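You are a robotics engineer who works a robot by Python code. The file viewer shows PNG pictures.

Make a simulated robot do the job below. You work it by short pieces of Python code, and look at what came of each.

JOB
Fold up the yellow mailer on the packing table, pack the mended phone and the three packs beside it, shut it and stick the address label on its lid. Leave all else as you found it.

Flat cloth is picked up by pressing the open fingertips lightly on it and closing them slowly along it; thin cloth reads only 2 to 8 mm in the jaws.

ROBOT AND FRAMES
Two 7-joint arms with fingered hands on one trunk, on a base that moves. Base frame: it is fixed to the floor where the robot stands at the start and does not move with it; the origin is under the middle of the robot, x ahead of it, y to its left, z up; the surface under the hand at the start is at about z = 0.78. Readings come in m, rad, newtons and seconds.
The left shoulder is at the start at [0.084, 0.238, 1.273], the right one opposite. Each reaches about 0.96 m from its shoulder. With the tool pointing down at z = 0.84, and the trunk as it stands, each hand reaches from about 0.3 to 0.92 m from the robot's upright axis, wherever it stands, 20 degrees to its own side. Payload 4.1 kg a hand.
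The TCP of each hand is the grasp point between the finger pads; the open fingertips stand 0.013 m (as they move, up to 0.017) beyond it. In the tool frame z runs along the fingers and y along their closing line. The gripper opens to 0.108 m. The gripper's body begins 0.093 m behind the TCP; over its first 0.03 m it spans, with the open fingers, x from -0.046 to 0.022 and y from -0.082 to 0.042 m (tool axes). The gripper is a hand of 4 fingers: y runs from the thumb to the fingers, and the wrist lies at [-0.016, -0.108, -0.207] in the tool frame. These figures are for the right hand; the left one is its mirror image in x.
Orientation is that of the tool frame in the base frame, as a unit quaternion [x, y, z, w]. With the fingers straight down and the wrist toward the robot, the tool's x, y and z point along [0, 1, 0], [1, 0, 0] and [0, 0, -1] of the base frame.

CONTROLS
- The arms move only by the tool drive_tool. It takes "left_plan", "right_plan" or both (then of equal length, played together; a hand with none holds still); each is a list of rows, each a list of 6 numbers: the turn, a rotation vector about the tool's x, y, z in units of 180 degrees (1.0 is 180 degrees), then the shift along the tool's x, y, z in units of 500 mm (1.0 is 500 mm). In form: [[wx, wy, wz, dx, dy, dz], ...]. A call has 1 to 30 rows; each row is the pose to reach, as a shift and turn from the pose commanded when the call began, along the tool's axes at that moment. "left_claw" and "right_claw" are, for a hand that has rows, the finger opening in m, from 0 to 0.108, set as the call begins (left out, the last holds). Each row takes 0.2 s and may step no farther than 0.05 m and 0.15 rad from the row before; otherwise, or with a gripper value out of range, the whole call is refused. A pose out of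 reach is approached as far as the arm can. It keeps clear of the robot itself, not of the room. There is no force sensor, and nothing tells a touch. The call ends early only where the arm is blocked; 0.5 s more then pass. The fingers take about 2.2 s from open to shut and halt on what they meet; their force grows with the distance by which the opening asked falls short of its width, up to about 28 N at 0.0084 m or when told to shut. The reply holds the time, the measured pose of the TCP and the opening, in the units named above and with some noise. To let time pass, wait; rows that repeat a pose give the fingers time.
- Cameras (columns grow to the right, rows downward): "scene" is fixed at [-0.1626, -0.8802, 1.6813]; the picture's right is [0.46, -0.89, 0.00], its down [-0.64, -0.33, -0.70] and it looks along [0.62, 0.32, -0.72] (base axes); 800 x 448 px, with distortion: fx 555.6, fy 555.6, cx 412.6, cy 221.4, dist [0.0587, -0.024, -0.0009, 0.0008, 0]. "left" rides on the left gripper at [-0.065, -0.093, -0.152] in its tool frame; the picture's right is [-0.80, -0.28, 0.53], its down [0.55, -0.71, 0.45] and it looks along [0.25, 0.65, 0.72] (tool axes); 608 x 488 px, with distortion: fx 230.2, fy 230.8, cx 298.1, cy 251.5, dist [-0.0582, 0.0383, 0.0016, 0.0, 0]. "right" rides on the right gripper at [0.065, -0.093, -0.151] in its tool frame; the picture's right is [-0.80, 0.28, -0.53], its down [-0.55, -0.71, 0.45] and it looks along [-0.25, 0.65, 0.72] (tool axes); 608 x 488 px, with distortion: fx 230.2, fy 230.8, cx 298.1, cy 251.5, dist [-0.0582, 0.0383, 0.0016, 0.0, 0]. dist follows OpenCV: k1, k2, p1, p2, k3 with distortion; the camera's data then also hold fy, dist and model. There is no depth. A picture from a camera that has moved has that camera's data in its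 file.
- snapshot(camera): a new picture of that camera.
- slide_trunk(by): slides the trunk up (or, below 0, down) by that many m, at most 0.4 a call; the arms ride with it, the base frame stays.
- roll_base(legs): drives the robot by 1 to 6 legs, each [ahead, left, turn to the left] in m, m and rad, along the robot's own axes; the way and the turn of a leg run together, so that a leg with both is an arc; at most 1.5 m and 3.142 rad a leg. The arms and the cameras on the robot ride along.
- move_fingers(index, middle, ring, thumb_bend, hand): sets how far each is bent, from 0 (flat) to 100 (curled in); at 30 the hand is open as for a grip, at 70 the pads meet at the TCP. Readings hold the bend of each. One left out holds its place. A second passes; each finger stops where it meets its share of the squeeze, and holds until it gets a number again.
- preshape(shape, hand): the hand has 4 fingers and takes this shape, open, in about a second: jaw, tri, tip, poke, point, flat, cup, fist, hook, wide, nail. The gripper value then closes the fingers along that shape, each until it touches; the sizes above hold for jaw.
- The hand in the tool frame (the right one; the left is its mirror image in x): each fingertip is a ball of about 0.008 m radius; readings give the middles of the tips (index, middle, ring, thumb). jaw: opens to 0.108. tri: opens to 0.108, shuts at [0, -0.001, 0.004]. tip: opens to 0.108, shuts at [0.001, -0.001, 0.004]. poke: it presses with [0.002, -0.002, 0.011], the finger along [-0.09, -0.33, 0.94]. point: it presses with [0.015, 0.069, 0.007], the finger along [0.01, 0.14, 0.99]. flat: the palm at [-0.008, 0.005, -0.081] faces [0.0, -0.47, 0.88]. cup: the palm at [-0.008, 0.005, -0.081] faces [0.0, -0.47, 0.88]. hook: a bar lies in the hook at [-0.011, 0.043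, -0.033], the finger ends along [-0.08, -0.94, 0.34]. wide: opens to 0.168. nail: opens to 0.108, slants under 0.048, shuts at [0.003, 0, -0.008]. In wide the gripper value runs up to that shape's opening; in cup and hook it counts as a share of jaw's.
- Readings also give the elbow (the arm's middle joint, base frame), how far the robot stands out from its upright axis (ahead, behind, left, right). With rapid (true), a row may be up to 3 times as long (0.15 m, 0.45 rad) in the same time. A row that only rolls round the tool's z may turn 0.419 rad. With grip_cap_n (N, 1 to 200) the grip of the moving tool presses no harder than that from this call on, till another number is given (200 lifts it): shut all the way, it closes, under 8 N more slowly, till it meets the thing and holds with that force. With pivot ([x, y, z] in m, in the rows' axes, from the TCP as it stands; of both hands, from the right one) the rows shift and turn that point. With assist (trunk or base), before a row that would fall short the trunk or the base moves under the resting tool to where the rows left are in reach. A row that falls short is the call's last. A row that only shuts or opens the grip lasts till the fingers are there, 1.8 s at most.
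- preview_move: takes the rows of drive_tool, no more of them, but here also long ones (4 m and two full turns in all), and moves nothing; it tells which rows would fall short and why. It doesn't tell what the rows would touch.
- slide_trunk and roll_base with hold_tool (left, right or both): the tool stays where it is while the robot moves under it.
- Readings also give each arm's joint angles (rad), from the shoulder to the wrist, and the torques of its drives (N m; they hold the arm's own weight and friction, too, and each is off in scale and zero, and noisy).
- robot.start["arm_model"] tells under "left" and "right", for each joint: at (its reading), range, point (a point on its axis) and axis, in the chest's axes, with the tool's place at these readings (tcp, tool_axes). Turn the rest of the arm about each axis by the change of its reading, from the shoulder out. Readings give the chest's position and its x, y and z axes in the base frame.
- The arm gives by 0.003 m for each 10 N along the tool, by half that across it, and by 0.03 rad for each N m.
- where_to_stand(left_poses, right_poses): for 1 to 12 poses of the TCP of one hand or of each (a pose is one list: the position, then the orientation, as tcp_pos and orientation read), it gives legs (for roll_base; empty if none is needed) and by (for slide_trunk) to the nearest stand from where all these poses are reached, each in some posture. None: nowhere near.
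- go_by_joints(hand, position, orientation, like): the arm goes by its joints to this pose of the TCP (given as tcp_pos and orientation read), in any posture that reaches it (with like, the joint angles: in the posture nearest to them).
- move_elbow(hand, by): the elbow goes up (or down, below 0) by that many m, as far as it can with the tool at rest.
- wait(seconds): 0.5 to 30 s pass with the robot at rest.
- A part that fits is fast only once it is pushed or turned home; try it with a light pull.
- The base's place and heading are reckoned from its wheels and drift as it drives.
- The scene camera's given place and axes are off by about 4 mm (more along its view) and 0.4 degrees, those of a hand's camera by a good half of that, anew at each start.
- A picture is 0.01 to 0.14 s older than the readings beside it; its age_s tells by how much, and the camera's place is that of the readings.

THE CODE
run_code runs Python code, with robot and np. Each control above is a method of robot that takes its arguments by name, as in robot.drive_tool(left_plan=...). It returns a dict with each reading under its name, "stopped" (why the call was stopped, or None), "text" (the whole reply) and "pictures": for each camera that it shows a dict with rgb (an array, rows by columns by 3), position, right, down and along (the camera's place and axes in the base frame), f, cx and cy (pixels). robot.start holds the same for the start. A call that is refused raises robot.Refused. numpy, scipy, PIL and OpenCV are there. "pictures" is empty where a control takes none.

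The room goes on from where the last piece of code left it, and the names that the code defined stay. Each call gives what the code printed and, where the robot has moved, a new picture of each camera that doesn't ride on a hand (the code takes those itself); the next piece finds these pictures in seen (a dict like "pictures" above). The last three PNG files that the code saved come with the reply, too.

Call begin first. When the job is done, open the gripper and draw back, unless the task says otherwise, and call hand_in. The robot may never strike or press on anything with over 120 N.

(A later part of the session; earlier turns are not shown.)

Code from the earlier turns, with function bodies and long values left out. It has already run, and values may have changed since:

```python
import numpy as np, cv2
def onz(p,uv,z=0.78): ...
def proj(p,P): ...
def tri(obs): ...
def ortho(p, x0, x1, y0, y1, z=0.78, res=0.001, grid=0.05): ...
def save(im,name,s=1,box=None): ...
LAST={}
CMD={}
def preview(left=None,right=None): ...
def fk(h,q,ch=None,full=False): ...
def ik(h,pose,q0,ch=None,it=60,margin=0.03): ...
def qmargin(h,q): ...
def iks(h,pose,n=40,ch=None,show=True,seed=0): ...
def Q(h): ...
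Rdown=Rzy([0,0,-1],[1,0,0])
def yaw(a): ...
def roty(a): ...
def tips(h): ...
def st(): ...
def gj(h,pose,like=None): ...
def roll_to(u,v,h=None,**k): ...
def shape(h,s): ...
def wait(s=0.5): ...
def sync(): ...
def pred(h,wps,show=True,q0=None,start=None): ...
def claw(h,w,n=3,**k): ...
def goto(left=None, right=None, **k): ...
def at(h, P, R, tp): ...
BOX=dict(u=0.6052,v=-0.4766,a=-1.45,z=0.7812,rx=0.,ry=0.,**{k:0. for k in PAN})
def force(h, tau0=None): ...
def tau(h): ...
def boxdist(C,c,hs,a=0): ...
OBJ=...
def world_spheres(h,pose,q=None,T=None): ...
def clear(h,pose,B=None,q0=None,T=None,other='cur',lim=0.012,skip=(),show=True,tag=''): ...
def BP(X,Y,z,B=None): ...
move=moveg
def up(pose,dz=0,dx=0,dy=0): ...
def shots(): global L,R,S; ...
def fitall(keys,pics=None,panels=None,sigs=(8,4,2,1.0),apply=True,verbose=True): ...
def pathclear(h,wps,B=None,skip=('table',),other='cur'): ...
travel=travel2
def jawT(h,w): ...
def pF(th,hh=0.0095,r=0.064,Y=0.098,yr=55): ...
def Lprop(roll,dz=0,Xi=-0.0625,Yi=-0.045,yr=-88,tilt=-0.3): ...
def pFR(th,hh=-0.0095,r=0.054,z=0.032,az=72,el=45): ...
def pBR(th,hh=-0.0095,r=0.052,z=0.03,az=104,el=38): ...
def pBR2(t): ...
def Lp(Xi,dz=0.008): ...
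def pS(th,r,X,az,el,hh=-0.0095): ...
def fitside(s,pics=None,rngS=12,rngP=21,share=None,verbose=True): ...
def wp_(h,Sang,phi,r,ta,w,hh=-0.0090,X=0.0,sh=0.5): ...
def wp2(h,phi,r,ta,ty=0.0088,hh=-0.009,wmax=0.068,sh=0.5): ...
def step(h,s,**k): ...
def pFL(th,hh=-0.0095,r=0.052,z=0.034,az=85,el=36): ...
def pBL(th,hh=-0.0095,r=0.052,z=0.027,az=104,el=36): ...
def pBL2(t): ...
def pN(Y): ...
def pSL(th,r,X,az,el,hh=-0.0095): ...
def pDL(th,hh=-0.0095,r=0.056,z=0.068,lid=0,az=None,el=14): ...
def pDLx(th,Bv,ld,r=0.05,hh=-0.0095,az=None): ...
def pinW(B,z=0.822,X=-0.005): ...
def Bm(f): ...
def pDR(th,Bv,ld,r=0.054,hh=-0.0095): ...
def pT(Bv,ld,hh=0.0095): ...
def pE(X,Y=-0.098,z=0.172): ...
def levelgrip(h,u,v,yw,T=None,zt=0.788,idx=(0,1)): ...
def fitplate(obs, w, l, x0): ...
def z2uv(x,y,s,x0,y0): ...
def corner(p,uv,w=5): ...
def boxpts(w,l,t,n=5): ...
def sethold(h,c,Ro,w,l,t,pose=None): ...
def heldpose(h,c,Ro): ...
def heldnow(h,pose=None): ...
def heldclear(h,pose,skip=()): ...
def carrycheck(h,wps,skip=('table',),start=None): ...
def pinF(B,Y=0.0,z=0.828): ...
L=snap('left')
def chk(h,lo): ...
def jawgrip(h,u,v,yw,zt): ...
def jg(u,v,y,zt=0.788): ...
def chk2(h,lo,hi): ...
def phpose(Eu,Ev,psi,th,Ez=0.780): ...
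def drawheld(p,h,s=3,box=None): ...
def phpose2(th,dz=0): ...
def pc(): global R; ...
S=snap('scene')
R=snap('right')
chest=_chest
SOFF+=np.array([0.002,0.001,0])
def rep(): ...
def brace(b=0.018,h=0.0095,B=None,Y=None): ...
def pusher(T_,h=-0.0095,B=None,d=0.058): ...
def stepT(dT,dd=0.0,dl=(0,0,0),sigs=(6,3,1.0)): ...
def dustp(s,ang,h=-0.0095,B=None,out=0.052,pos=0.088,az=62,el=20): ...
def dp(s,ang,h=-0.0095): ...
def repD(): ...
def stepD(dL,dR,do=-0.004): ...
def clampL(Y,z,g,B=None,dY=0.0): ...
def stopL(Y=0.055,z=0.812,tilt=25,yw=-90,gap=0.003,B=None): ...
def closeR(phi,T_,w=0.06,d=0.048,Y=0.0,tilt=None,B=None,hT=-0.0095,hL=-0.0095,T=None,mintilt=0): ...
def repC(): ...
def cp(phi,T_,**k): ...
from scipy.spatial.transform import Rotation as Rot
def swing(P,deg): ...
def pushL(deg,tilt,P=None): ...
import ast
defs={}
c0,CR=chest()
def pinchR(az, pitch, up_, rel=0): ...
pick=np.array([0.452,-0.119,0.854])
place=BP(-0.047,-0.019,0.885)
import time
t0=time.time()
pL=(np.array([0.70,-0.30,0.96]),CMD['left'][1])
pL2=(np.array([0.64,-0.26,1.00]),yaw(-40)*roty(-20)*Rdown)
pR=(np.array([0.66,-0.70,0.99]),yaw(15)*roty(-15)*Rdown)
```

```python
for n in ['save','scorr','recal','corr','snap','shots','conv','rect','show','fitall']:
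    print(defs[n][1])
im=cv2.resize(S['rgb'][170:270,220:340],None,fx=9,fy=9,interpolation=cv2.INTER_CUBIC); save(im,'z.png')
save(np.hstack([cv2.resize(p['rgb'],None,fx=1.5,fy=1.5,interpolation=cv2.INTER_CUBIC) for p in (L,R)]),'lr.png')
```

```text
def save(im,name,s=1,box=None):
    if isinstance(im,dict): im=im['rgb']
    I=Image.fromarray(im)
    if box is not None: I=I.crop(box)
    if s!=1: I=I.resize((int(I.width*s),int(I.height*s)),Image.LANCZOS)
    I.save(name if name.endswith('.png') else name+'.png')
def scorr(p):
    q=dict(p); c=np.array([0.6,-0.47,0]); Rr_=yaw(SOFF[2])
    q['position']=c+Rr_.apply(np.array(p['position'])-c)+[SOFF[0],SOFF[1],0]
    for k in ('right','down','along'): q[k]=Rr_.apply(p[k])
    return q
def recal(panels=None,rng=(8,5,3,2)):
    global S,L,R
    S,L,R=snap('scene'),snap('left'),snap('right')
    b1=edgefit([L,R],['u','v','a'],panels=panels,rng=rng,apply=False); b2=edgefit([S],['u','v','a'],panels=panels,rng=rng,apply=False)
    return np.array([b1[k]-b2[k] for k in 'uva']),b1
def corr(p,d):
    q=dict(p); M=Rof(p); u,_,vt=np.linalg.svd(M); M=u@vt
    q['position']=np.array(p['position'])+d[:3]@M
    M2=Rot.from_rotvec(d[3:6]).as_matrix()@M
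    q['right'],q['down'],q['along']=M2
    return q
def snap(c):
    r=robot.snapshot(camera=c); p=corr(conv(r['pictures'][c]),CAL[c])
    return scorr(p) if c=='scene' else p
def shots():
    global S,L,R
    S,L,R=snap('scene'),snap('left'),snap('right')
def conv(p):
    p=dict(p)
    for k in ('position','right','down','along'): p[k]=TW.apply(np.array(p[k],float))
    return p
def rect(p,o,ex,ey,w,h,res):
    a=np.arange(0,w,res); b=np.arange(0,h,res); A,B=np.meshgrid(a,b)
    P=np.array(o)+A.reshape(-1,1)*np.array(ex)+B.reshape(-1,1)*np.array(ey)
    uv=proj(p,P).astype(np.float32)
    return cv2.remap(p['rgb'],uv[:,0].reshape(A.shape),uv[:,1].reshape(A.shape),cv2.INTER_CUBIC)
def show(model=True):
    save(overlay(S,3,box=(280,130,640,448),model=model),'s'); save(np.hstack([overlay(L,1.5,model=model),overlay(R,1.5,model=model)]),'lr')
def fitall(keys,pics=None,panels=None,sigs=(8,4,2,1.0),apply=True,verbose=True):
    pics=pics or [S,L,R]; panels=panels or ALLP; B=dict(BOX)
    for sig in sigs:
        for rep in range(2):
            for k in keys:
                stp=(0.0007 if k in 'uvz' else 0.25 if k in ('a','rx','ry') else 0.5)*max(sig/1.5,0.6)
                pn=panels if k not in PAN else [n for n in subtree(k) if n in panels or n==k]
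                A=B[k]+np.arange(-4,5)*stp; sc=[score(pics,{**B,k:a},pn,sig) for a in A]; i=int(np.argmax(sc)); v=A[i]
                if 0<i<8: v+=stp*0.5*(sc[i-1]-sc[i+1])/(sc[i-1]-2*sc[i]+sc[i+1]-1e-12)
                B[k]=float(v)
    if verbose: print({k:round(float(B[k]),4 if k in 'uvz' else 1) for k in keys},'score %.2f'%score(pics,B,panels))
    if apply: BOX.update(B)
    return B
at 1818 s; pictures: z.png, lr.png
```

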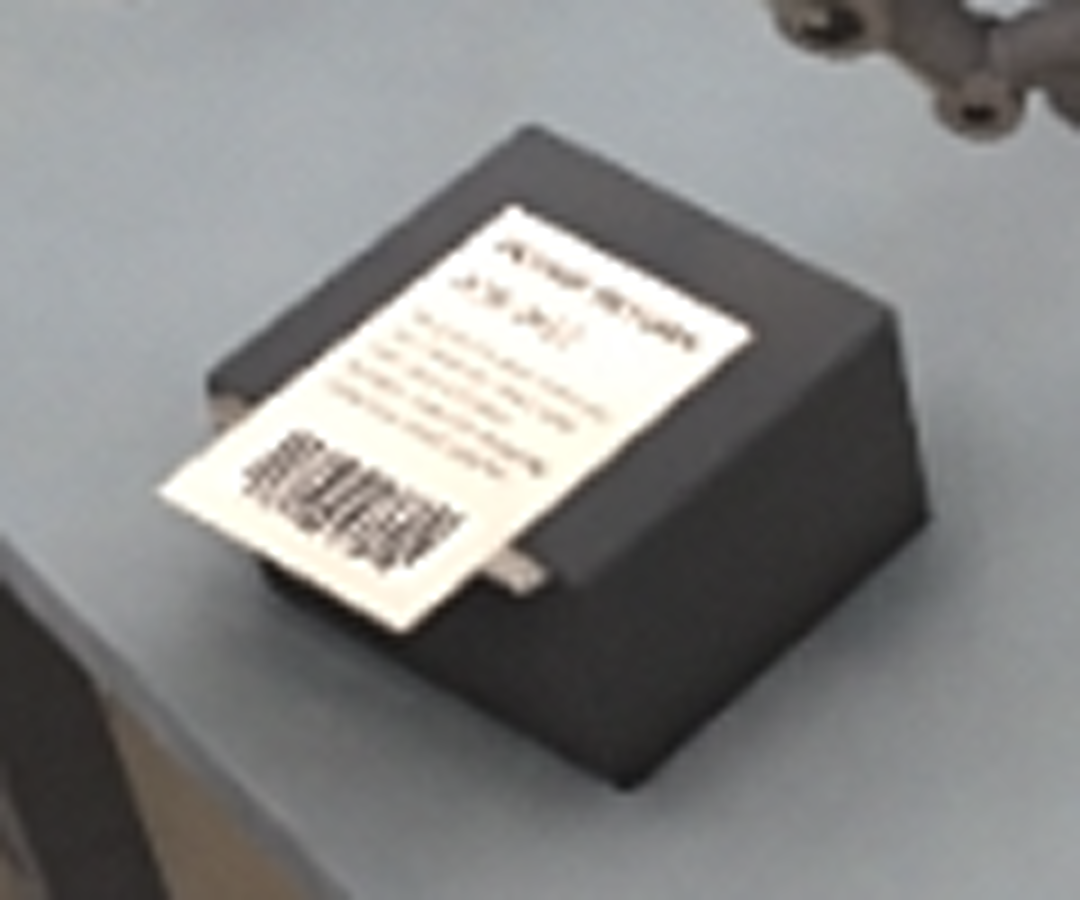

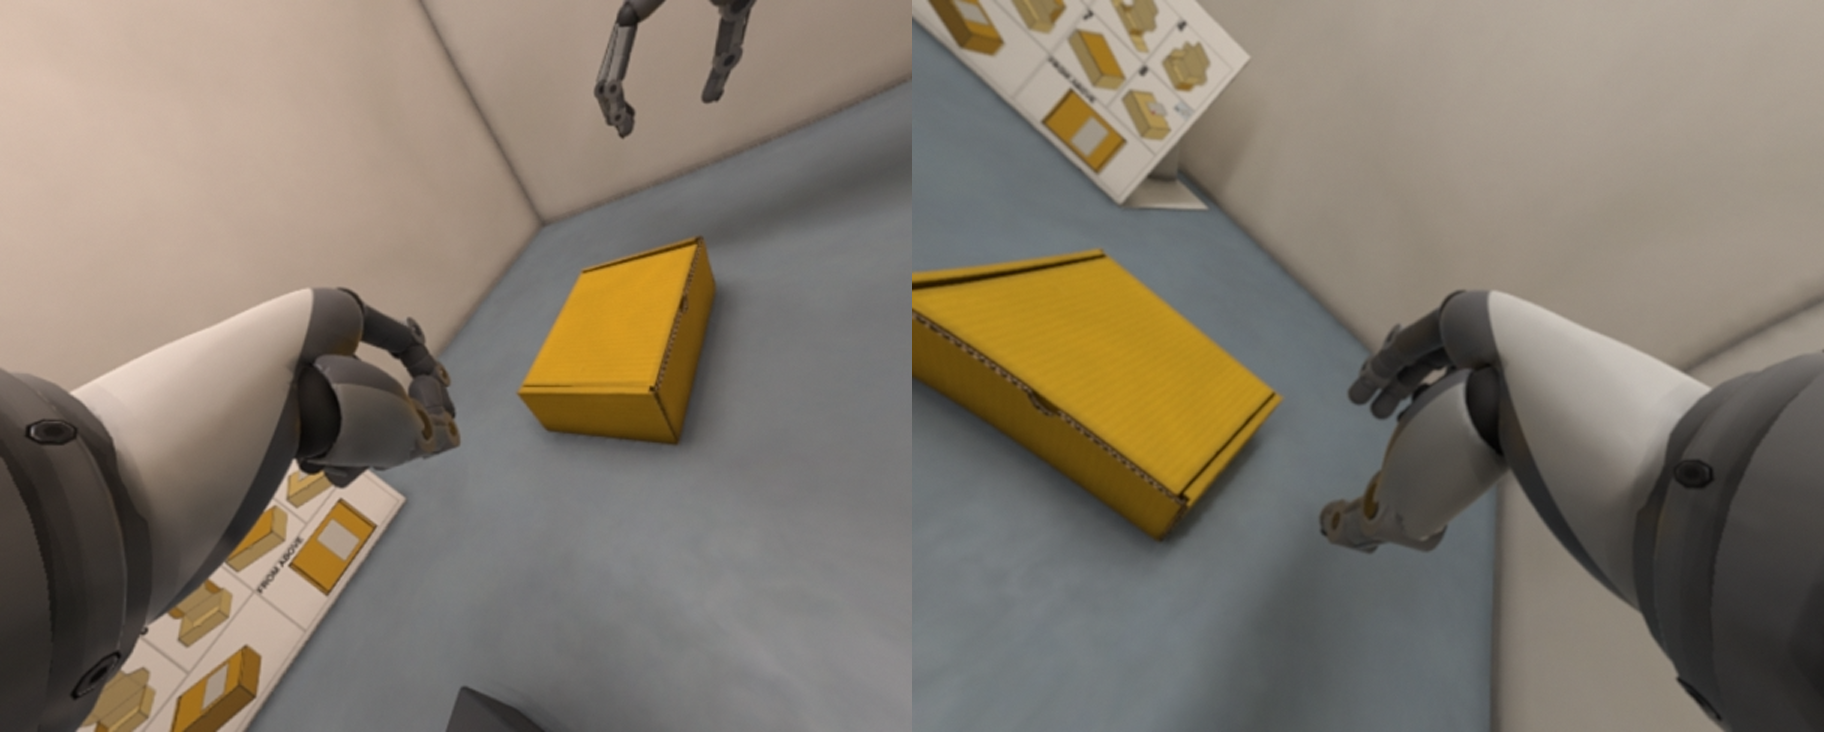

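```python
b1=fitall(['u','v','a'],pics=[L,R],sigs=(4,2,1.0),apply=False); b2=fitall(['u','v','a'],pics=[S],sigs=(4,2,1.0),apply=False)
b3=fitall(['u','v','a'],pics=[L],sigs=(4,2,1.0),apply=False); b4=fitall(['u','v','a'],pics=[R],sigs=(4,2,1.0),apply=False)
print(SOFF,BOX['u'],BOX['v'],BOX['a'])
REL=-38
pA=(np.array([0.46,-0.19,1.0]),pinchR(10.5,15,False,REL))
sol=iks('left',pA,n=40)
q0=Q('left')
def jpath(h,q0,q1,n=25):
    out=[]
    for f in np.linspace(0,1,n):
        q=q0*(1-f)+q1*f; p,Rm,pts,_=fk(h,q,full=True); ps=(p,Rot.from_matrix(Rm))
        C,r,nm=world_spheres(h,ps,q)
        d=min((float((boxdist(C,*OBJ[k])-r).min()),k) for k in OBJ)
        out.append((np.round(p,2),np.round(pts[3],2),round(d[0],3),d[1],round(float((C[:,1]+r).max()),3)))
    return out
q1,e=ik('left',pA,[0.0,0.45,-0.3,2.1,-2.3,0.6,-0.2]); print(np.round(q1,2),e)
for o in jpath('left',q0,q1,13): print(o)
print(OBJ)
```

```text
{'u': 0.6301, 'v': -0.5301, 'a': 4.8} score 0.85
{'u': 0.6355, 'v': -0.512, 'a': 6.0} score 0.29
{'u': 0.6285, 'v': -0.516, 'a': 6.2} score 0.49
{'u': 0.6304, 'v': -0.5303, 'a': 5.6} score 0.51
[0.0036 0.0047 0.3   ] 0.6373297453252819 -0.5271912305354293 4.570397174752301
[ 0.09  0.94 -0.16  2.25 -2.16  1.18  0.31] marg 0.26 elb [0.09 0.13 1.06]
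[ 0.03  0.61  0.07  2.26 -2.22  1.46  0.06] marg 0.26 elb [0.07 0.05 0.97]
[ 0.04  0.24  0.31  2.28 -2.37  1.75 -0.25] marg 0.23 elb [ 0.07 -0.07  0.91]
[ 0.65  1.42 -0.95  2.29 -2.26  0.71  0.86] marg 0.22 elb [0.17 0.19 1.25]
[ 1.14  1.46 -1.52  2.33 -2.45  0.6   1.2 ] marg 0.19 elb [0.21 0.17 1.32]
[ 1.48  1.41 -1.92  2.36 -2.67  0.56  1.52] marg 0.15 elb [0.24 0.14 1.37]
[ 1.84 -0.27  2.46  2.29 -0.77 -1.71  0.97] marg 0.11 elb [ 0.37 -0.38  1.32]
[ 1.33  1.45 -2.19  2.41 -0.22 -0.58 -1.21] marg 0.10 elb [0.22 0.16 1.34]
[ 0.12 -0.08  0.55  2.32 -2.56  1.97 -0.57] marg 0.04 elb [ 0.09 -0.19  0.91]
[ 0.81  1.47 -1.55  2.48  0.12 -0.68 -1.65] marg 0.03 elb [0.17 0.19 1.27]
[ 0.03  0.68  0.03  2.26 -2.21  1.41  0.11] 1.5103033814735006e-06
(array([ 0.56, -0.26,  1.  ]), array([0.19, 0.08, 1.04]), 0.133, 'wallL', 0.156)
(array([ 0.6 , -0.25,  1.06]), array([0.19, 0.08, 1.04]), 0.139, 'wallL', 0.156)
(array([ 0.61, -0.23,  1.13]), array([0.18, 0.08, 1.03]), 0.144, 'wallL', 0.156)
(array([ 0.6 , -0.23,  1.2 ]), array([0.17, 0.08, 1.02]), 0.15, 'wallL', 0.155)
(array([ 0.57, -0.23,  1.25]), array([0.16, 0.07, 1.02]), 0.157, 'wallL', 0.155)
(array([ 0.53, -0.24,  1.28]), array([0.15, 0.07, 1.01]), 0.164, 'wallL', 0.154)
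(array([ 0.49, -0.26,  1.28]), array([0.14, 0.07, 1.01]), 0.172, 'wallL', 0.154)
(array([ 0.46, -0.28,  1.27]), array([0.12, 0.07, 1.  ]), 0.179, 'wallL', 0.153)
(array([ 0.44, -0.3 ,  1.23]), array([0.11, 0.07, 1.  ]), 0.188, 'wallL', 0.152)
(array([ 0.44, -0.3 ,  1.17]), array([0.1 , 0.07, 1.  ]), 0.196, 'wallL', 0.151)
(array([ 0.44, -0.29,  1.11]), array([0.09, 0.07, 0.99]), 0.197, 'wallL', 0.151)
(array([ 0.45, -0.25,  1.05]), array([0.08, 0.07, 0.99]), 0.159, 'label', 0.15)
(array([ 0.46, -0.19,  1.  ]), array([0.07, 0.07, 0.99]), 0.098, 'label', 0.148)
{'table': ((0.757, -0.4, 0.765), (0.342, 0.66, 0.015), -1.6), 'disp': ((0.5275, -0.1065, 0.817), (0.0535, 0.0585, 0.038), 10.5), 'card': ((0.97, -0.03, 0.91), (0.1, 0.215, 0.14), -1.6), 'wallR': ((0.4, -1.16, 1.2), (0.9, 0.1, 1.2), -1.6), 'wallL': ((0.75, 0.345, 1.2), (0.44, 0.1, 1.2), -1.6), 'wallB': ((1.2, -0.4, 1.2), (0.1, 0.8, 1.2), -1.6), 'label': ((0.498, -0.111, 0.854), (0.058, 0.04, 0.001), 10.0)}
at 1818 s; pictures: none, as the robot has not moved
```

```python
shape('left','tri')
for f in (0.27,0.65,1.0):
    q=q0*(1-f)+q1*f; p,Rm=fk('left',q)
    gj('left',(p,Rot.from_matrix(Rm)),like=q); print(np.round(Q('left'),2),np.round(q,2))
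sync(); st(); print(np.array(LAST['left_fingertips']))
shots(); save(L,'l',2)
```

```text
[ 0.3   0.77 -0.38  2.21 -0.09 -0.33  0.27] [ 0.31  0.77 -0.39  2.2  -0.11 -0.32  0.28]
[ 0.98  1.51 -1.24  2.28 -2.05 -0.5   1.4 ] [ 0.16  0.72 -0.17  2.23 -1.2   0.58  0.19]
[ 0.04  0.82 -0.04  2.26 -2.16  1.3   0.2 ] [ 0.03  0.68  0.03  2.26 -2.21  1.41  0.11]
left [ 0.458  -0.1881  1.0008] z [ 0.86 -0.47 -0.2 ] y [-0.26 -0.05 -0.96] open 0.1081 q [ 0.04  0.82 -0.04  2.26 -2.16  1.3   0.2 ] elb [0.07 0.11 1.02]
right [ 0.5885 -0.7024  0.9904] z [ 0.25  0.06 -0.97] y [0.93 0.25 0.26] open 0.0598 q [ 0.33  0.66 -0.27  2.08  0.5  -1.23  0.38] elb [ 0.16 -0.87  1.  ]
base [-0.055 -0.406 -0.923] chestz 1.2831 t 1826.7
[[-0.0091  0.0618  0.0039]
 [ 0.0092  0.0614  0.005 ]
 [ 0.0273 -0.0079 -0.0595]
 [ 0.0071 -0.0607  0.0019]]
at 1827 s; pictures: scene, l.png
```

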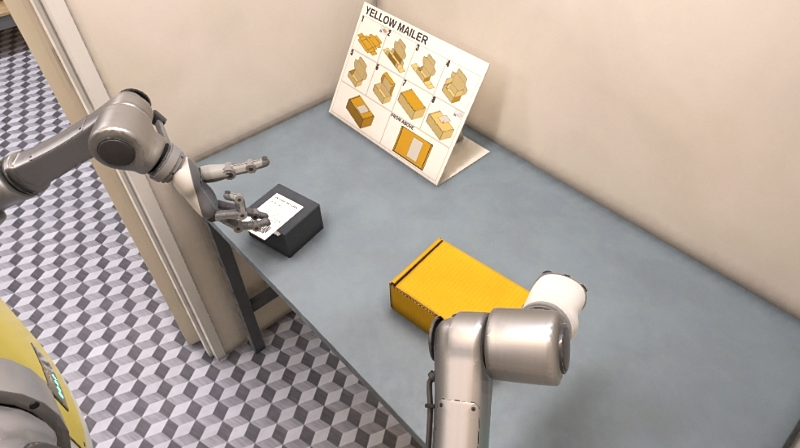

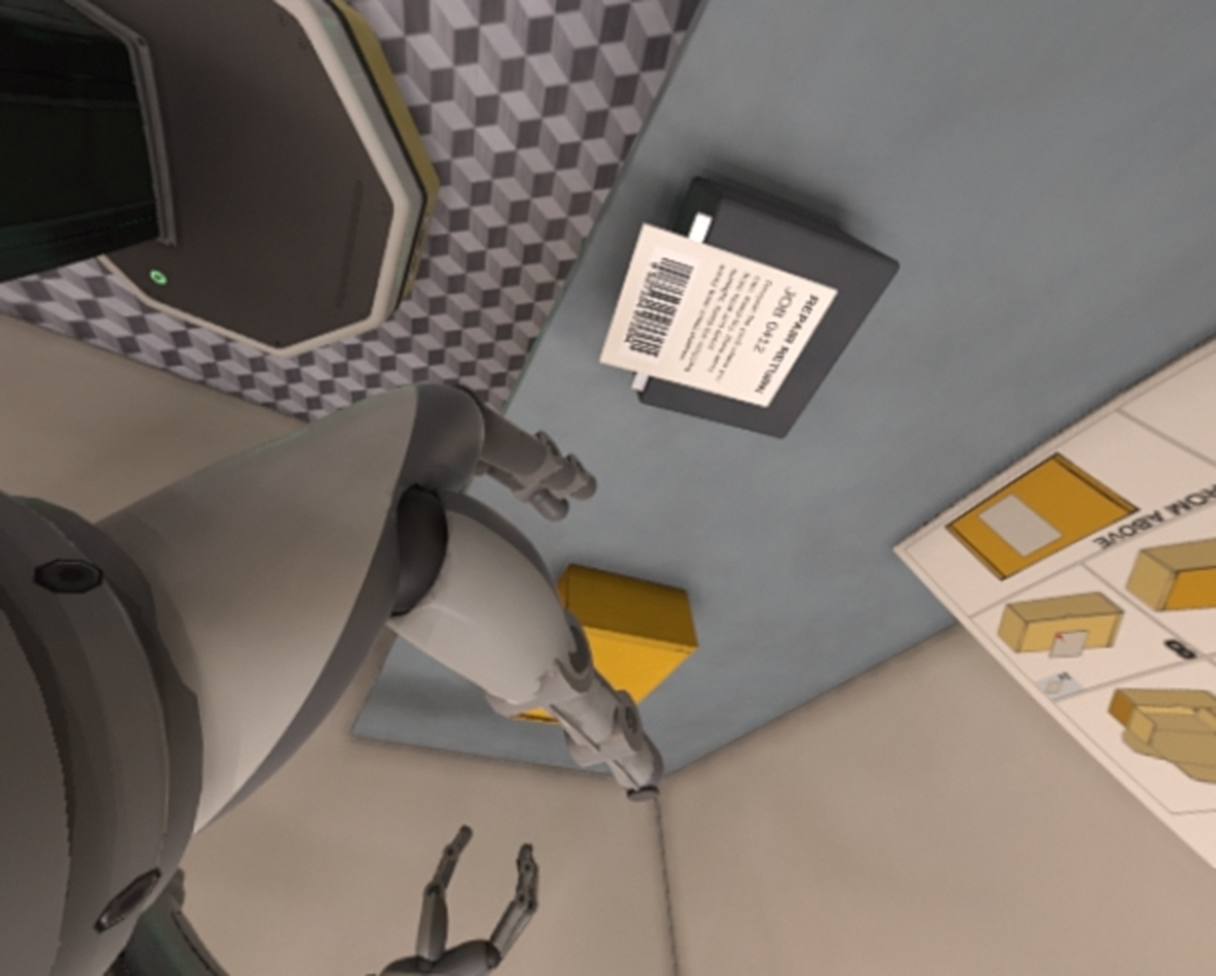

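```python
cL={(-1,-1):(643,224),(-1,1):(837,291),(1,1):(767,406),(1,-1):(599,361)}  # x right, y far
cS={(-1,1):(513,203),(1,1):(753,333),(1,-1):(403,635),(-1,-1):(157,491)}
uvL={k:corner(L,np.array(v)/2-0.25,4) for k,v in cL.items()}
uvS={k:(np.array(v)+0.5)/9-0.5+[220,170] for k,v in cS.items()}
print(uvL)
for k in cL: print(k,tri([(L,uvL[k]),(S,uvS[k])]), onz(L,uvL[k],0.854)[0][:2],onz(S,uvS[k],0.854)[0][:2])
L1=L; uvL1=uvL
save(np.hstack([ortho(L,0.40,0.62,-0.20,-0.02,z=0.854,res=0.0003,grid=0.02),ortho(S,0.40,0.62,-0.20,-0.02,z=0.854,res=0.0003,grid=0.02)]),'z')
```

```text
{(-1, -1): array([321.5316, 111.2037], dtype=float32), (-1, 1): array([418.4342, 145.0121], dtype=float32), (1, 1): array([382.7799, 203.086 ], dtype=float32), (1, -1): array([299.2651, 180.3315], dtype=float32)}
(-1, -1) (array([ 0.4349, -0.0831,  0.8566]), [0.0007461462490729329, 0.0007461462490729143]) [ 0.4347 -0.0833] [ 0.4366 -0.0805]
(-1, 1) (array([ 0.5473, -0.0607,  0.8571]), [0.0009669476373494663, 0.0009669476373495652]) [ 0.5482 -0.0609] [ 0.55   -0.0569]
(1, 1) (array([ 0.5619, -0.136 ,  0.8564]), [0.0004990401214071184, 0.0004990401214069423]) [ 0.563  -0.1368] [ 0.5637 -0.1335]
(1, -1) (array([ 0.4496, -0.1582,  0.8555]), [0.0004813177253996504, 0.0004813177253995832]) [ 0.4496 -0.1587] [ 0.4507 -0.1567]
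at 1827 s; pictures: z.png
```

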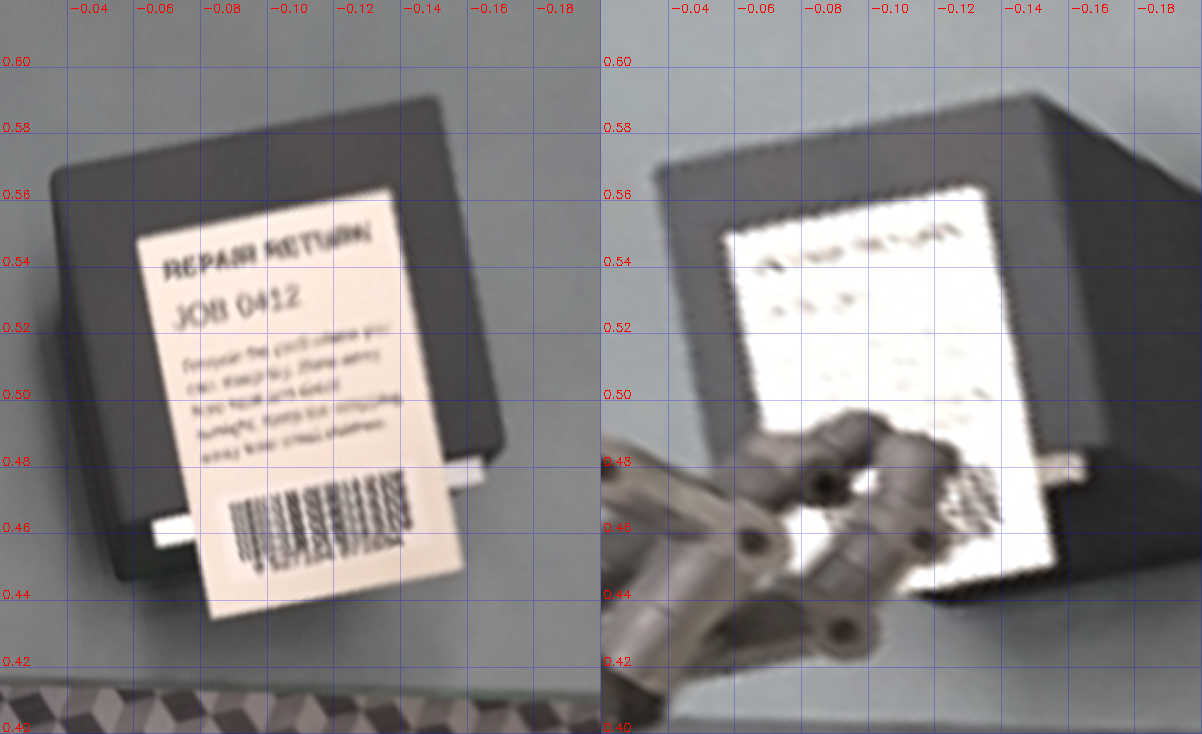

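```python
LC=np.array([0.4985,-0.1096,0.8560]); LA=11.2
def LP(x,y,z=0): return LC+yaw(LA).apply([x,y,z])
c0,CR=chest()
for rel in (-30,-20,-10,0):
    pk=(LP(-0.048,0),pinchR(LA,0,False,rel)); pr=(LP(-0.10,0,0.0),pk[1]); hi=(LP(-0.10,0,0.12),pk[1])
    pl=(BP(-0.047,-0.019,0.887),pinchR(4.8,15,False,rel)); ph=up(pl,0.08)
    print('rel',rel)
    r=pred('left',[hi,pr,pk]); print('   elb',fk('left',r['q'],full=True)[2][3].round(2))
    r2=pred('left',[up(pk,0.1),ph,pl],q0=r['q'],start=pk); print('   elb',fk('left',r2['q'],full=True)[2][3].round(2))
    iks('left',pl,n=25,show=3)
```

```text
rel -30
left pred q [-0.28  0.72 -0.15  1.99 -2.48  0.62 -0.02] ikerr 0.0000 marg 0.13 elbV 0.11 elbZmin 1.00
   elb [-0.05  0.08  1.  ]
left pred q [ 0.65  0.11 -0.71  1.49 -2.86  1.19  0.58] ikerr 0.0002 marg 0.00 elbV 0.10 elbZmin 0.93
   elb [ 0.28 -0.18  0.99]
[ 0.61  0.09 -1.02  1.58  0.13 -1.21 -2.23] marg 0.49 elb [ 0.26 -0.19  0.98]
[ 1.69  0.14 -2.08  1.41 -2.42  0.6   2.  ] marg 0.44 elb [ 0.41 -0.28  1.31]
[ 0.41 -0.17 -0.7   1.52 -0.07 -1.24 -2.63] marg 0.23 elb [ 0.18 -0.27  0.95]
rel -20
left pred q [-0.28  0.63 -0.14  2.09 -2.79  0.75  0.27] ikerr 0.0000 marg 0.01 elbV 0.10 elbZmin 0.98
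   elb [-0.05  0.05  0.98]
left pred q [ 0.84  0.15 -0.95  1.44 -2.86  1.27  0.99] ikerr 0.0014 marg 0.00 elbV 0.10 elbZmin 0.94
   elb [ 0.33 -0.19  1.04]
[ 0.62 -0.   -1.01  1.5  -0.   -1.32 -2.1 ] marg 0.40 elb [ 0.25 -0.23  0.98]
[ 1.97 -0.21 -2.47  1.31 -2.16  0.43  2.45] marg 0.09 elb [ 0.34 -0.41  1.35]
[ 1.85 -0.03 -2.52  1.59  0.44 -0.6  -0.3 ] marg 0.04 elb [ 0.39 -0.34  1.34]
rel -10
left pred q [-0.35  0.08  0.15  2.11 -2.84  0.87 -0.19] ikerr 0.0002 marg 0.00 elbV 0.10 elbZmin 0.91
   elb [-0.09 -0.14  0.91]
left pred q [ 0.13 -0.4   0.03  1.46 -2.86  0.8  -0.46] ikerr 0.1725 marg 0.00 elbV -0.13 elbZmin 0.91
   elb [ 0.09 -0.32  0.94]
[ 0.82  0.04 -1.24  1.44  0.12 -1.42 -1.72] marg 0.45 elb [ 0.31 -0.23  1.02]
[ 0.63 -0.09 -1.    1.38 -0.1  -1.42 -1.98] marg 0.31 elb [ 0.25 -0.26  0.98]
[ 0.4  -0.36 -0.32  1.48  2.73  1.32  0.41] marg 0.04 elb [ 0.17 -0.33  0.96]
rel 0
left pred q [-0.32 -0.4   0.42  2.1  -2.86  0.83 -0.61] ikerr 0.0173 marg 0.00 elbV 0.10 elbZmin 0.91
   elb [-0.06 -0.31  0.93]
left pred q [ 0.1  -0.4   0.02  1.43 -2.86  0.67 -0.42] ikerr 0.2109 marg 0.00 elbV -0.31 elbZmin 0.93
   elb [ 0.08 -0.32  0.94]
[ 1.4   0.06 -1.88  1.44  0.72 -1.27 -1.  ] marg 0.46 elb [ 0.4  -0.28  1.2 ]
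[ 0.94 -0.   -1.35  1.34  0.24 -1.52 -1.49] marg 0.40 elb [ 0.33 -0.25  1.05]
[ 0.67 -0.19 -0.98  1.24 -0.17 -1.51 -1.86] marg 0.21 elb [ 0.25 -0.3   0.99]
at 1827 s; pictures: none, as the robot has not moved
```

```python
REL=-25
claw('left',0.0,n=12,grip_cap_n=15); TC=np.array(LAST['left_fingertips']); print(TC,LAST['left_opening'])
claw('left',0.03,n=6); TO=np.array(LAST['left_fingertips']); print(TO,LAST['left_opening'])
Rp=pinchR(LA,0,False,REL)
pmid=((TC[0]+TC[1])/2+TC[3])/2; print(pmid)
pk=at('left',LP(-0.0573+0.010,0.0),Rp,pmid)
def back(p,d,dz=0): return (p[0]+yaw(LA).apply([-d,0,dz]),p[1])
OBJ['label']=(tuple(LC),(0.0573,0.0383,0.0005),LA)
OBJ['disp']=(tuple(LP(0.0277,0,-0.0385)),(0.054,0.0585,0.038),LA)
w=[back(pk,0.035,0.09),back(pk,0.035,0.0)]
pred('left',w); pred('left',w+[pk]); print(pathclear('left',w,skip=()))
q,o=clear('left',pk,T=TO,lim=0.03)
print(preview(left=w+[pk]))
```

```text
[[-0.0102  0.0045  0.0038]
 [ 0.0098  0.0003  0.0026]
 [ 0.0271 -0.0046 -0.071 ]
 [-0.0018 -0.0034  0.0019]] 0.0
[[-0.0101  0.0226  0.0041]
 [ 0.009   0.0229  0.0035]
 [ 0.0268 -0.0065 -0.0596]
 [ 0.0011 -0.0229  0.0028]] 0.0287
[-0.001  -0.0005  0.0025]
left pred q [-0.38  0.65 -0.12  2.11 -2.67  0.67  0.11] ikerr 0.0000 marg 0.18 elbV 0.10 elbZmin 0.99
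left pred q [-0.29  0.66 -0.13  2.05 -2.64  0.68  0.11] ikerr 0.0000 marg 0.18 elbV 0.10 elbZmin 0.98
(np.float64(0.012760507506318311), 'label', 'indexD', array([ 0.415, -0.126,  0.886]))
 left ik 0.000 marg 0.25 elb [-0.06  0.05  0.98] | disp-indexD 8, label-thumbD 14, table-indexP 28
every row is in reach
left fingertips at the last pose, as now bent (base frame): [[0.398, -0.249, 0.833], [0.388, -0.265, 0.833], [0.324, -0.246, 0.863], [0.391, -0.258, 0.879]]
{'stopped': None, 'text': 'every row is in reach\nleft fingertips at the last pose, as now bent (base frame): [[0.398, -0.249, 0.833], [0.388, -0.265, 0.833], [0.324, -0.246, 0.863], [0.391, -0.258, 0.879]]', 'every row is in reach': '', 'left fingertips at the last pose, as now bent (base frame)': [[0.398, -0.249, 0.833], [0.388, -0.265, 0.833], [0.324, -0.246, 0.863], [0.391, -0.258, 0.879]], 'pictures': {}}
at 1836 s; pictures: scene
```

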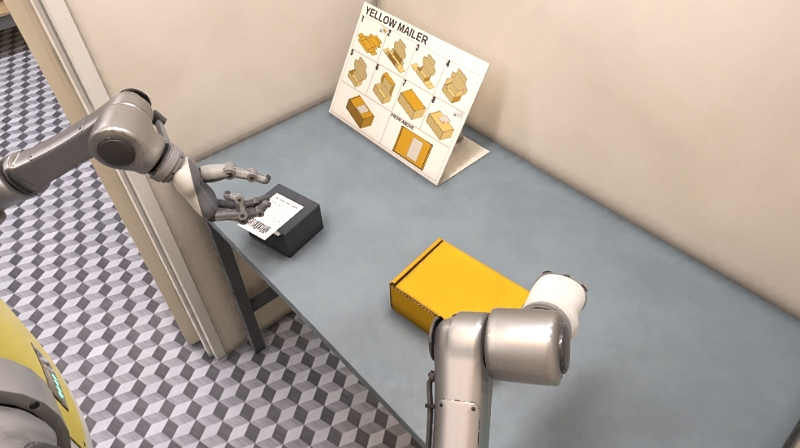

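```python
pmid=np.array([0,0,0.0033])
pk=at('left',LP(-0.0573+0.010,0.0),Rp,pmid)
goto(left=[back(pk,0.04,0.09),back(pk,0.035,0.0)],ds=0.02,dr=0.08); st()
shots(); save(L,'l',2)
for k in cL: print(k,proj(L,LP(k[1]*0.0573,-k[0]*0.0383)))
```

```text
left err mm [ 1.4  1.2 -0.1] rot [ 0.005 -0.001  0.001] open 0.0287
left [ 0.416  -0.1236  0.8559] z [ 0.97 -0.24 -0.  ] y [ 0.    0.01 -1.  ] open 0.0287 q [-0.39  0.64 -0.1   2.11 -2.65  0.66  0.08] elb [-0.1   0.05  0.99]
right [ 0.5885 -0.7025  0.9903] z [ 0.25  0.06 -0.97] y [0.93 0.25 0.26] open 0.0598 q [ 0.33  0.66 -0.28  2.08  0.5  -1.23  0.38] elb [ 0.16 -0.87  1.  ]
base [-0.055 -0.406 -0.923] chestz 1.2837 t 1840.0
(-1, -1) [[350.6425 273.1335]]
(-1, 1) [[423.8343 285.3541]]
(1, 1) [[375.9926 323.1327]]
(1, -1) [[301.5904 324.0619]]
at 1840 s; pictures: scene, l.png
```

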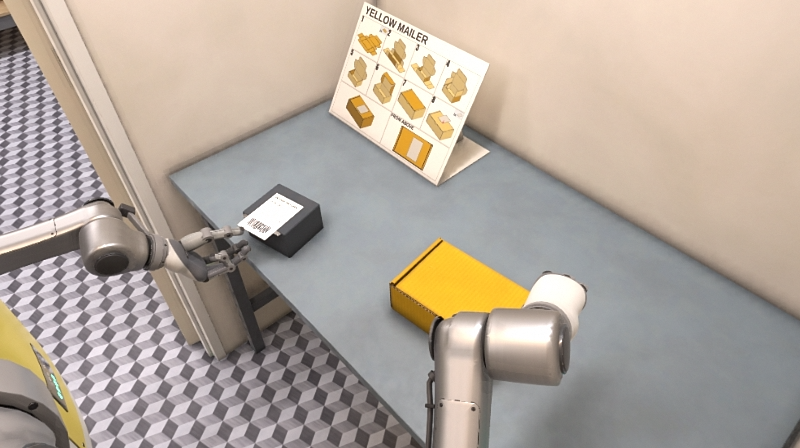

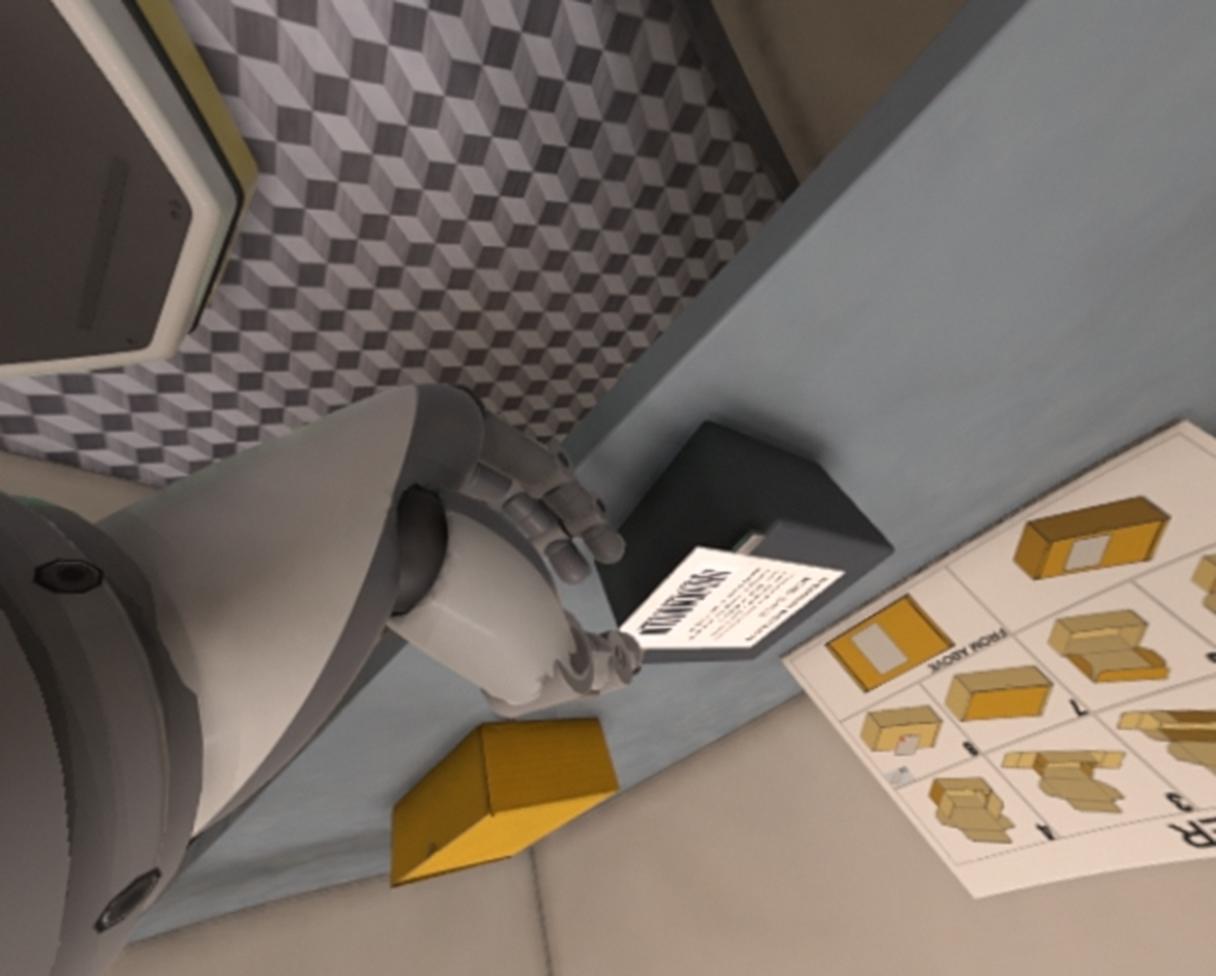

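```python
c2={(-1,-1):(696,546),(-1,1):(843,572),(1,1):(750,647)}
uv2={k:corner(L,np.array(v)/2-0.25,3) for k,v in c2.items()}; print(uv2)
for k in c2: print(k,tri([(L1,uvL1[k]),(L,uv2[k])]),tri([(S,uvS[k]),(L,uv2[k])]))
obs=[(L1,k,uvL1[k]) for k in uvL1]+[(L,k,uv2[k]) for k in uv2]
x=fitplate(obs,0.0766,0.1146,[*LC,LA-90,0,0])
save(L,'z',6,box=(270,230,450,370))
print(tips('left'))
```

```text
{(-1, -1): array([348.1529, 272.8818], dtype=float32), (-1, 1): array([421.8911, 285.5782], dtype=float32), (1, 1): array([374.987, 322.858], dtype=float32)}
(-1, -1) (array([ 0.4343, -0.0839,  0.8549]), [0.0007240789155342443, 0.0007240789155341915]) (array([ 0.4348, -0.0839,  0.8559]), [0.0013986830337842286, 0.0013986830337842046])
(-1, 1) (array([ 0.5473, -0.0617,  0.8552]), [0.000894477631570165, 0.0008944776315701916]) (array([ 0.5475, -0.0616,  0.8564]), [0.0016963742998369385, 0.0016963742998368915])
(1, 1) (array([ 0.5621, -0.1367,  0.8551]), [0.00029704772065304455, 0.0002970477206529864]) (array([ 0.562 , -0.1363,  0.8559]), [0.0008911475517833574, 0.0008911475517833274])
plate [  0.4981  -0.1103   0.8548 -78.7144   0.4238   0.2594] res [-0.5  0.7 -0.7  0.4 -0.3  0.  -0.2  0.3  0.7 -0.6  1.  -0.4  0.1 -0.1]
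[[ 0.5618 -0.1366  0.8551]
 [ 0.4494 -0.1591  0.8542]
 [ 0.4345 -0.084   0.8546]
 [ 0.5468 -0.0615  0.8554]]
[[ 0.4224 -0.1146  0.8333]
 [ 0.4173 -0.133   0.833 ]
 [ 0.3517 -0.1355  0.8623]
 [ 0.4185 -0.1254  0.8788]]
at 1840 s; pictures: z.png
```

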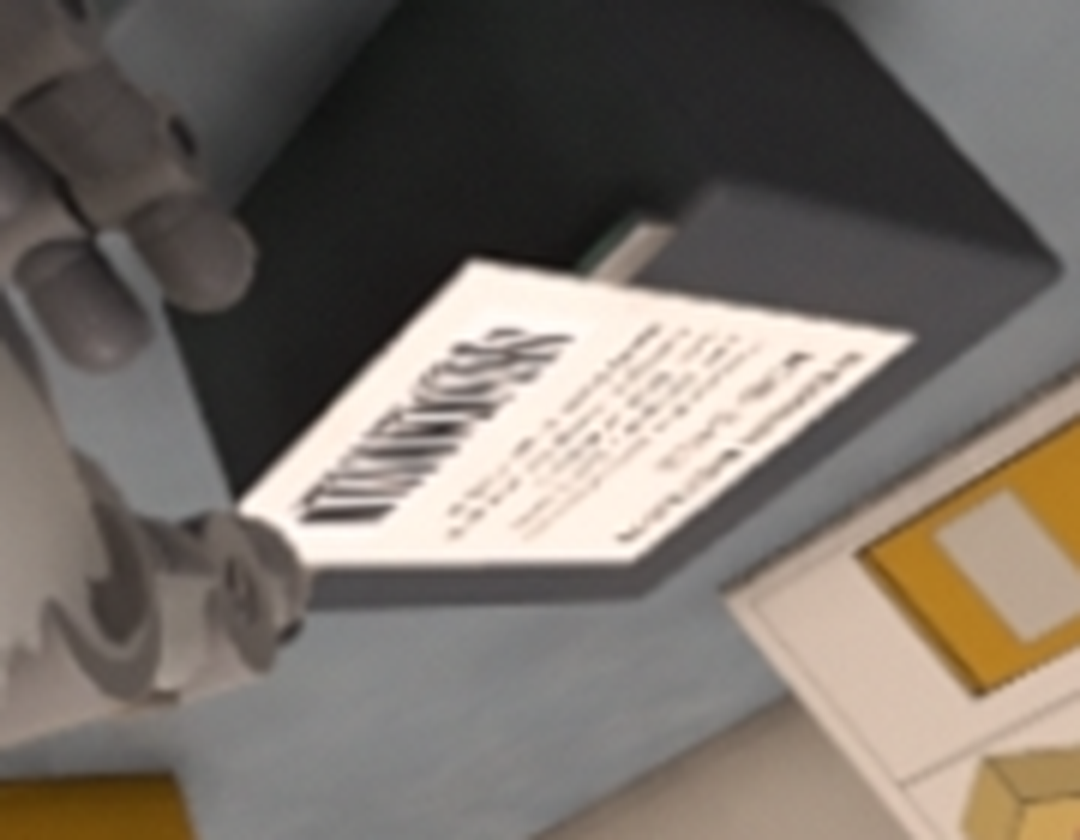

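```python
LC=np.array([0.4981,-0.1103,0.8546]); LA=11.3; Rp=pinchR(LA,0,False,REL)
OBJ['label']=(tuple(LC),(0.0573,0.0383,0.0005),LA)
pk=at('left',LP(-0.0573+0.0105,0.0),Rp,pmid)
goto(left=[pk],ds=0.005,dr=0.04)
claw('left',0.010,n=5)
def toL(P): return yaw(-LA).apply(P-LC)+[0.0573,0,0]
wait(0.5); print(toL(tips('left')))
shots(); save(L,'z',6,box=(270,250,450,390)); save(S,'s',9,box=(200,180,330,280))
```

```text
left err mm [ 0.8  1.6 -1.1] rot [-0.004 -0.008 -0.002] open 0.0287
[[ 0.0161  0.0086 -0.0136]
 [ 0.0089 -0.0074 -0.014 ]
 [-0.0568  0.0037  0.005 ]
 [ 0.0113  0.002   0.0136]]
at 1847 s; pictures: scene, z.png, s.png
```

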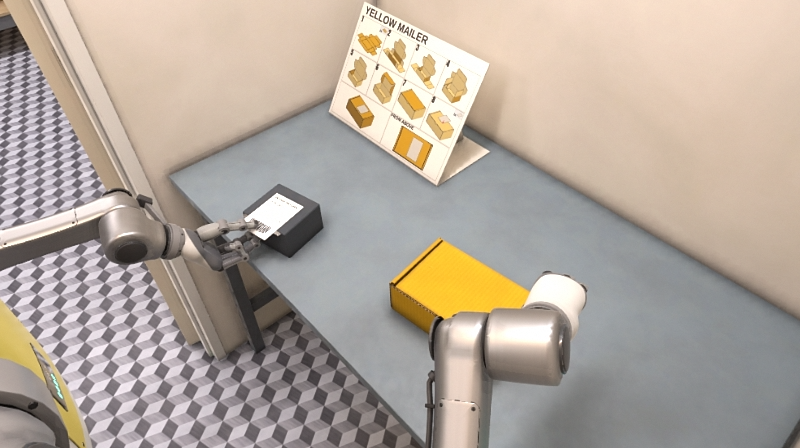

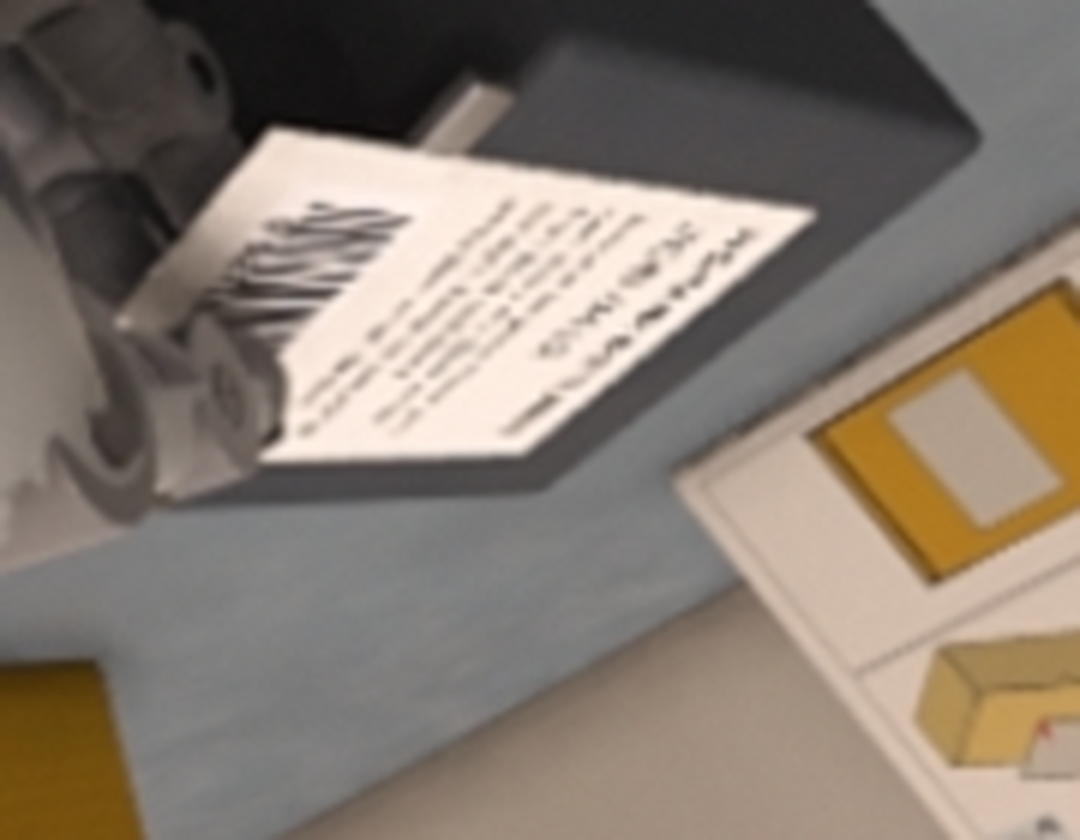

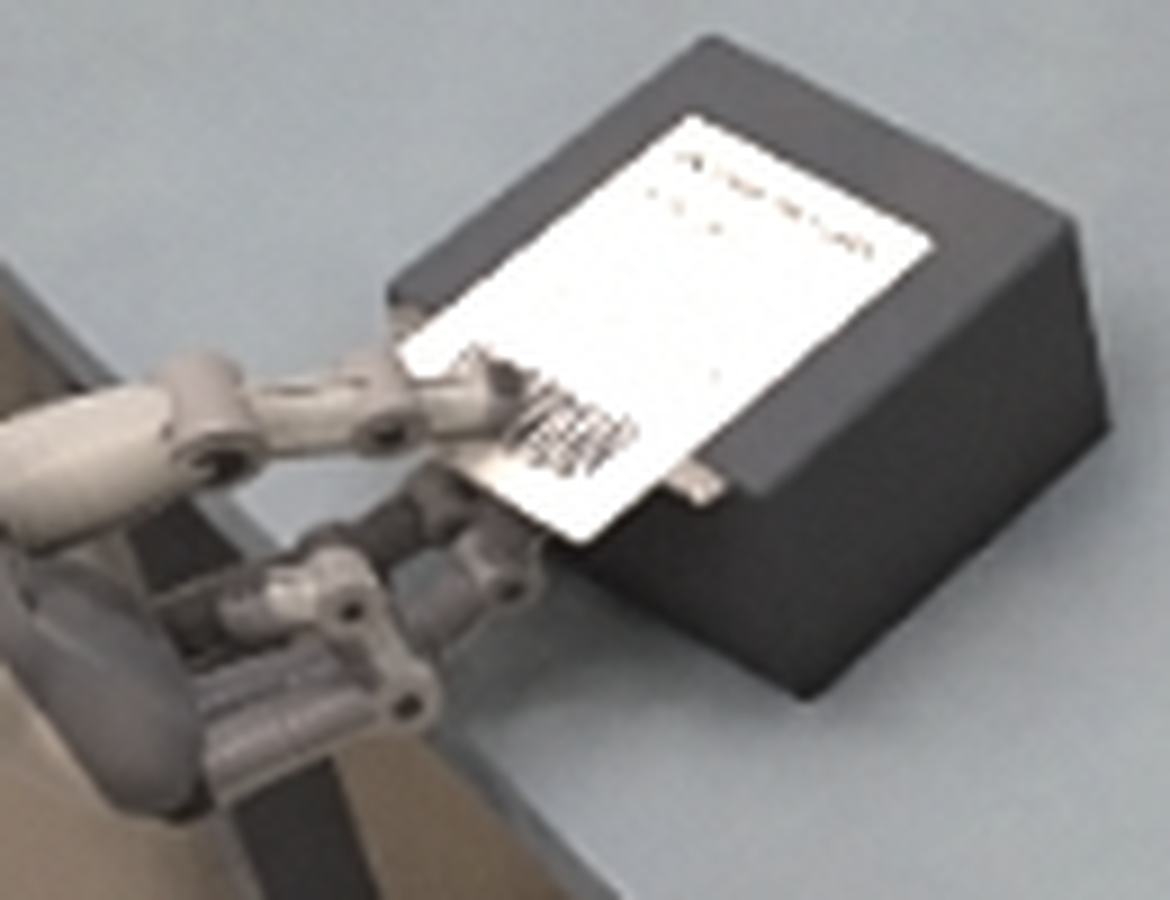

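```python
move(left=[back(CMD['left'],0.0015)],ds=0.002,hold=1,quiet=True)
tl0=tau('left')
claw('left',0.0,n=8,grip_cap_n=10)
print(LAST['left_opening'],np.array(LAST['left_fingertips'])); print(toL(tips('left'))); print(force('left',tl0))
shots(); save(L,'z',6,box=(270,250,450,390)); save(S,'s',9,box=(200,180,330,280))
```

```text
0.0002 [[-0.0101  0.0029  0.0044]
 [ 0.0083  0.0043  0.0046]
 [ 0.0267 -0.005  -0.0711]
 [-0.0008 -0.0077  0.003 ]]
[[ 0.0167  0.0097 -0.0047]
 [ 0.0091 -0.007  -0.006 ]
 [-0.0673  0.0084  0.0027]
 [ 0.0115  0.0019  0.0059]]
[ 0.402  -0.1226  0.8612]
at 1850 s; pictures: scene, z.png, s.png
```

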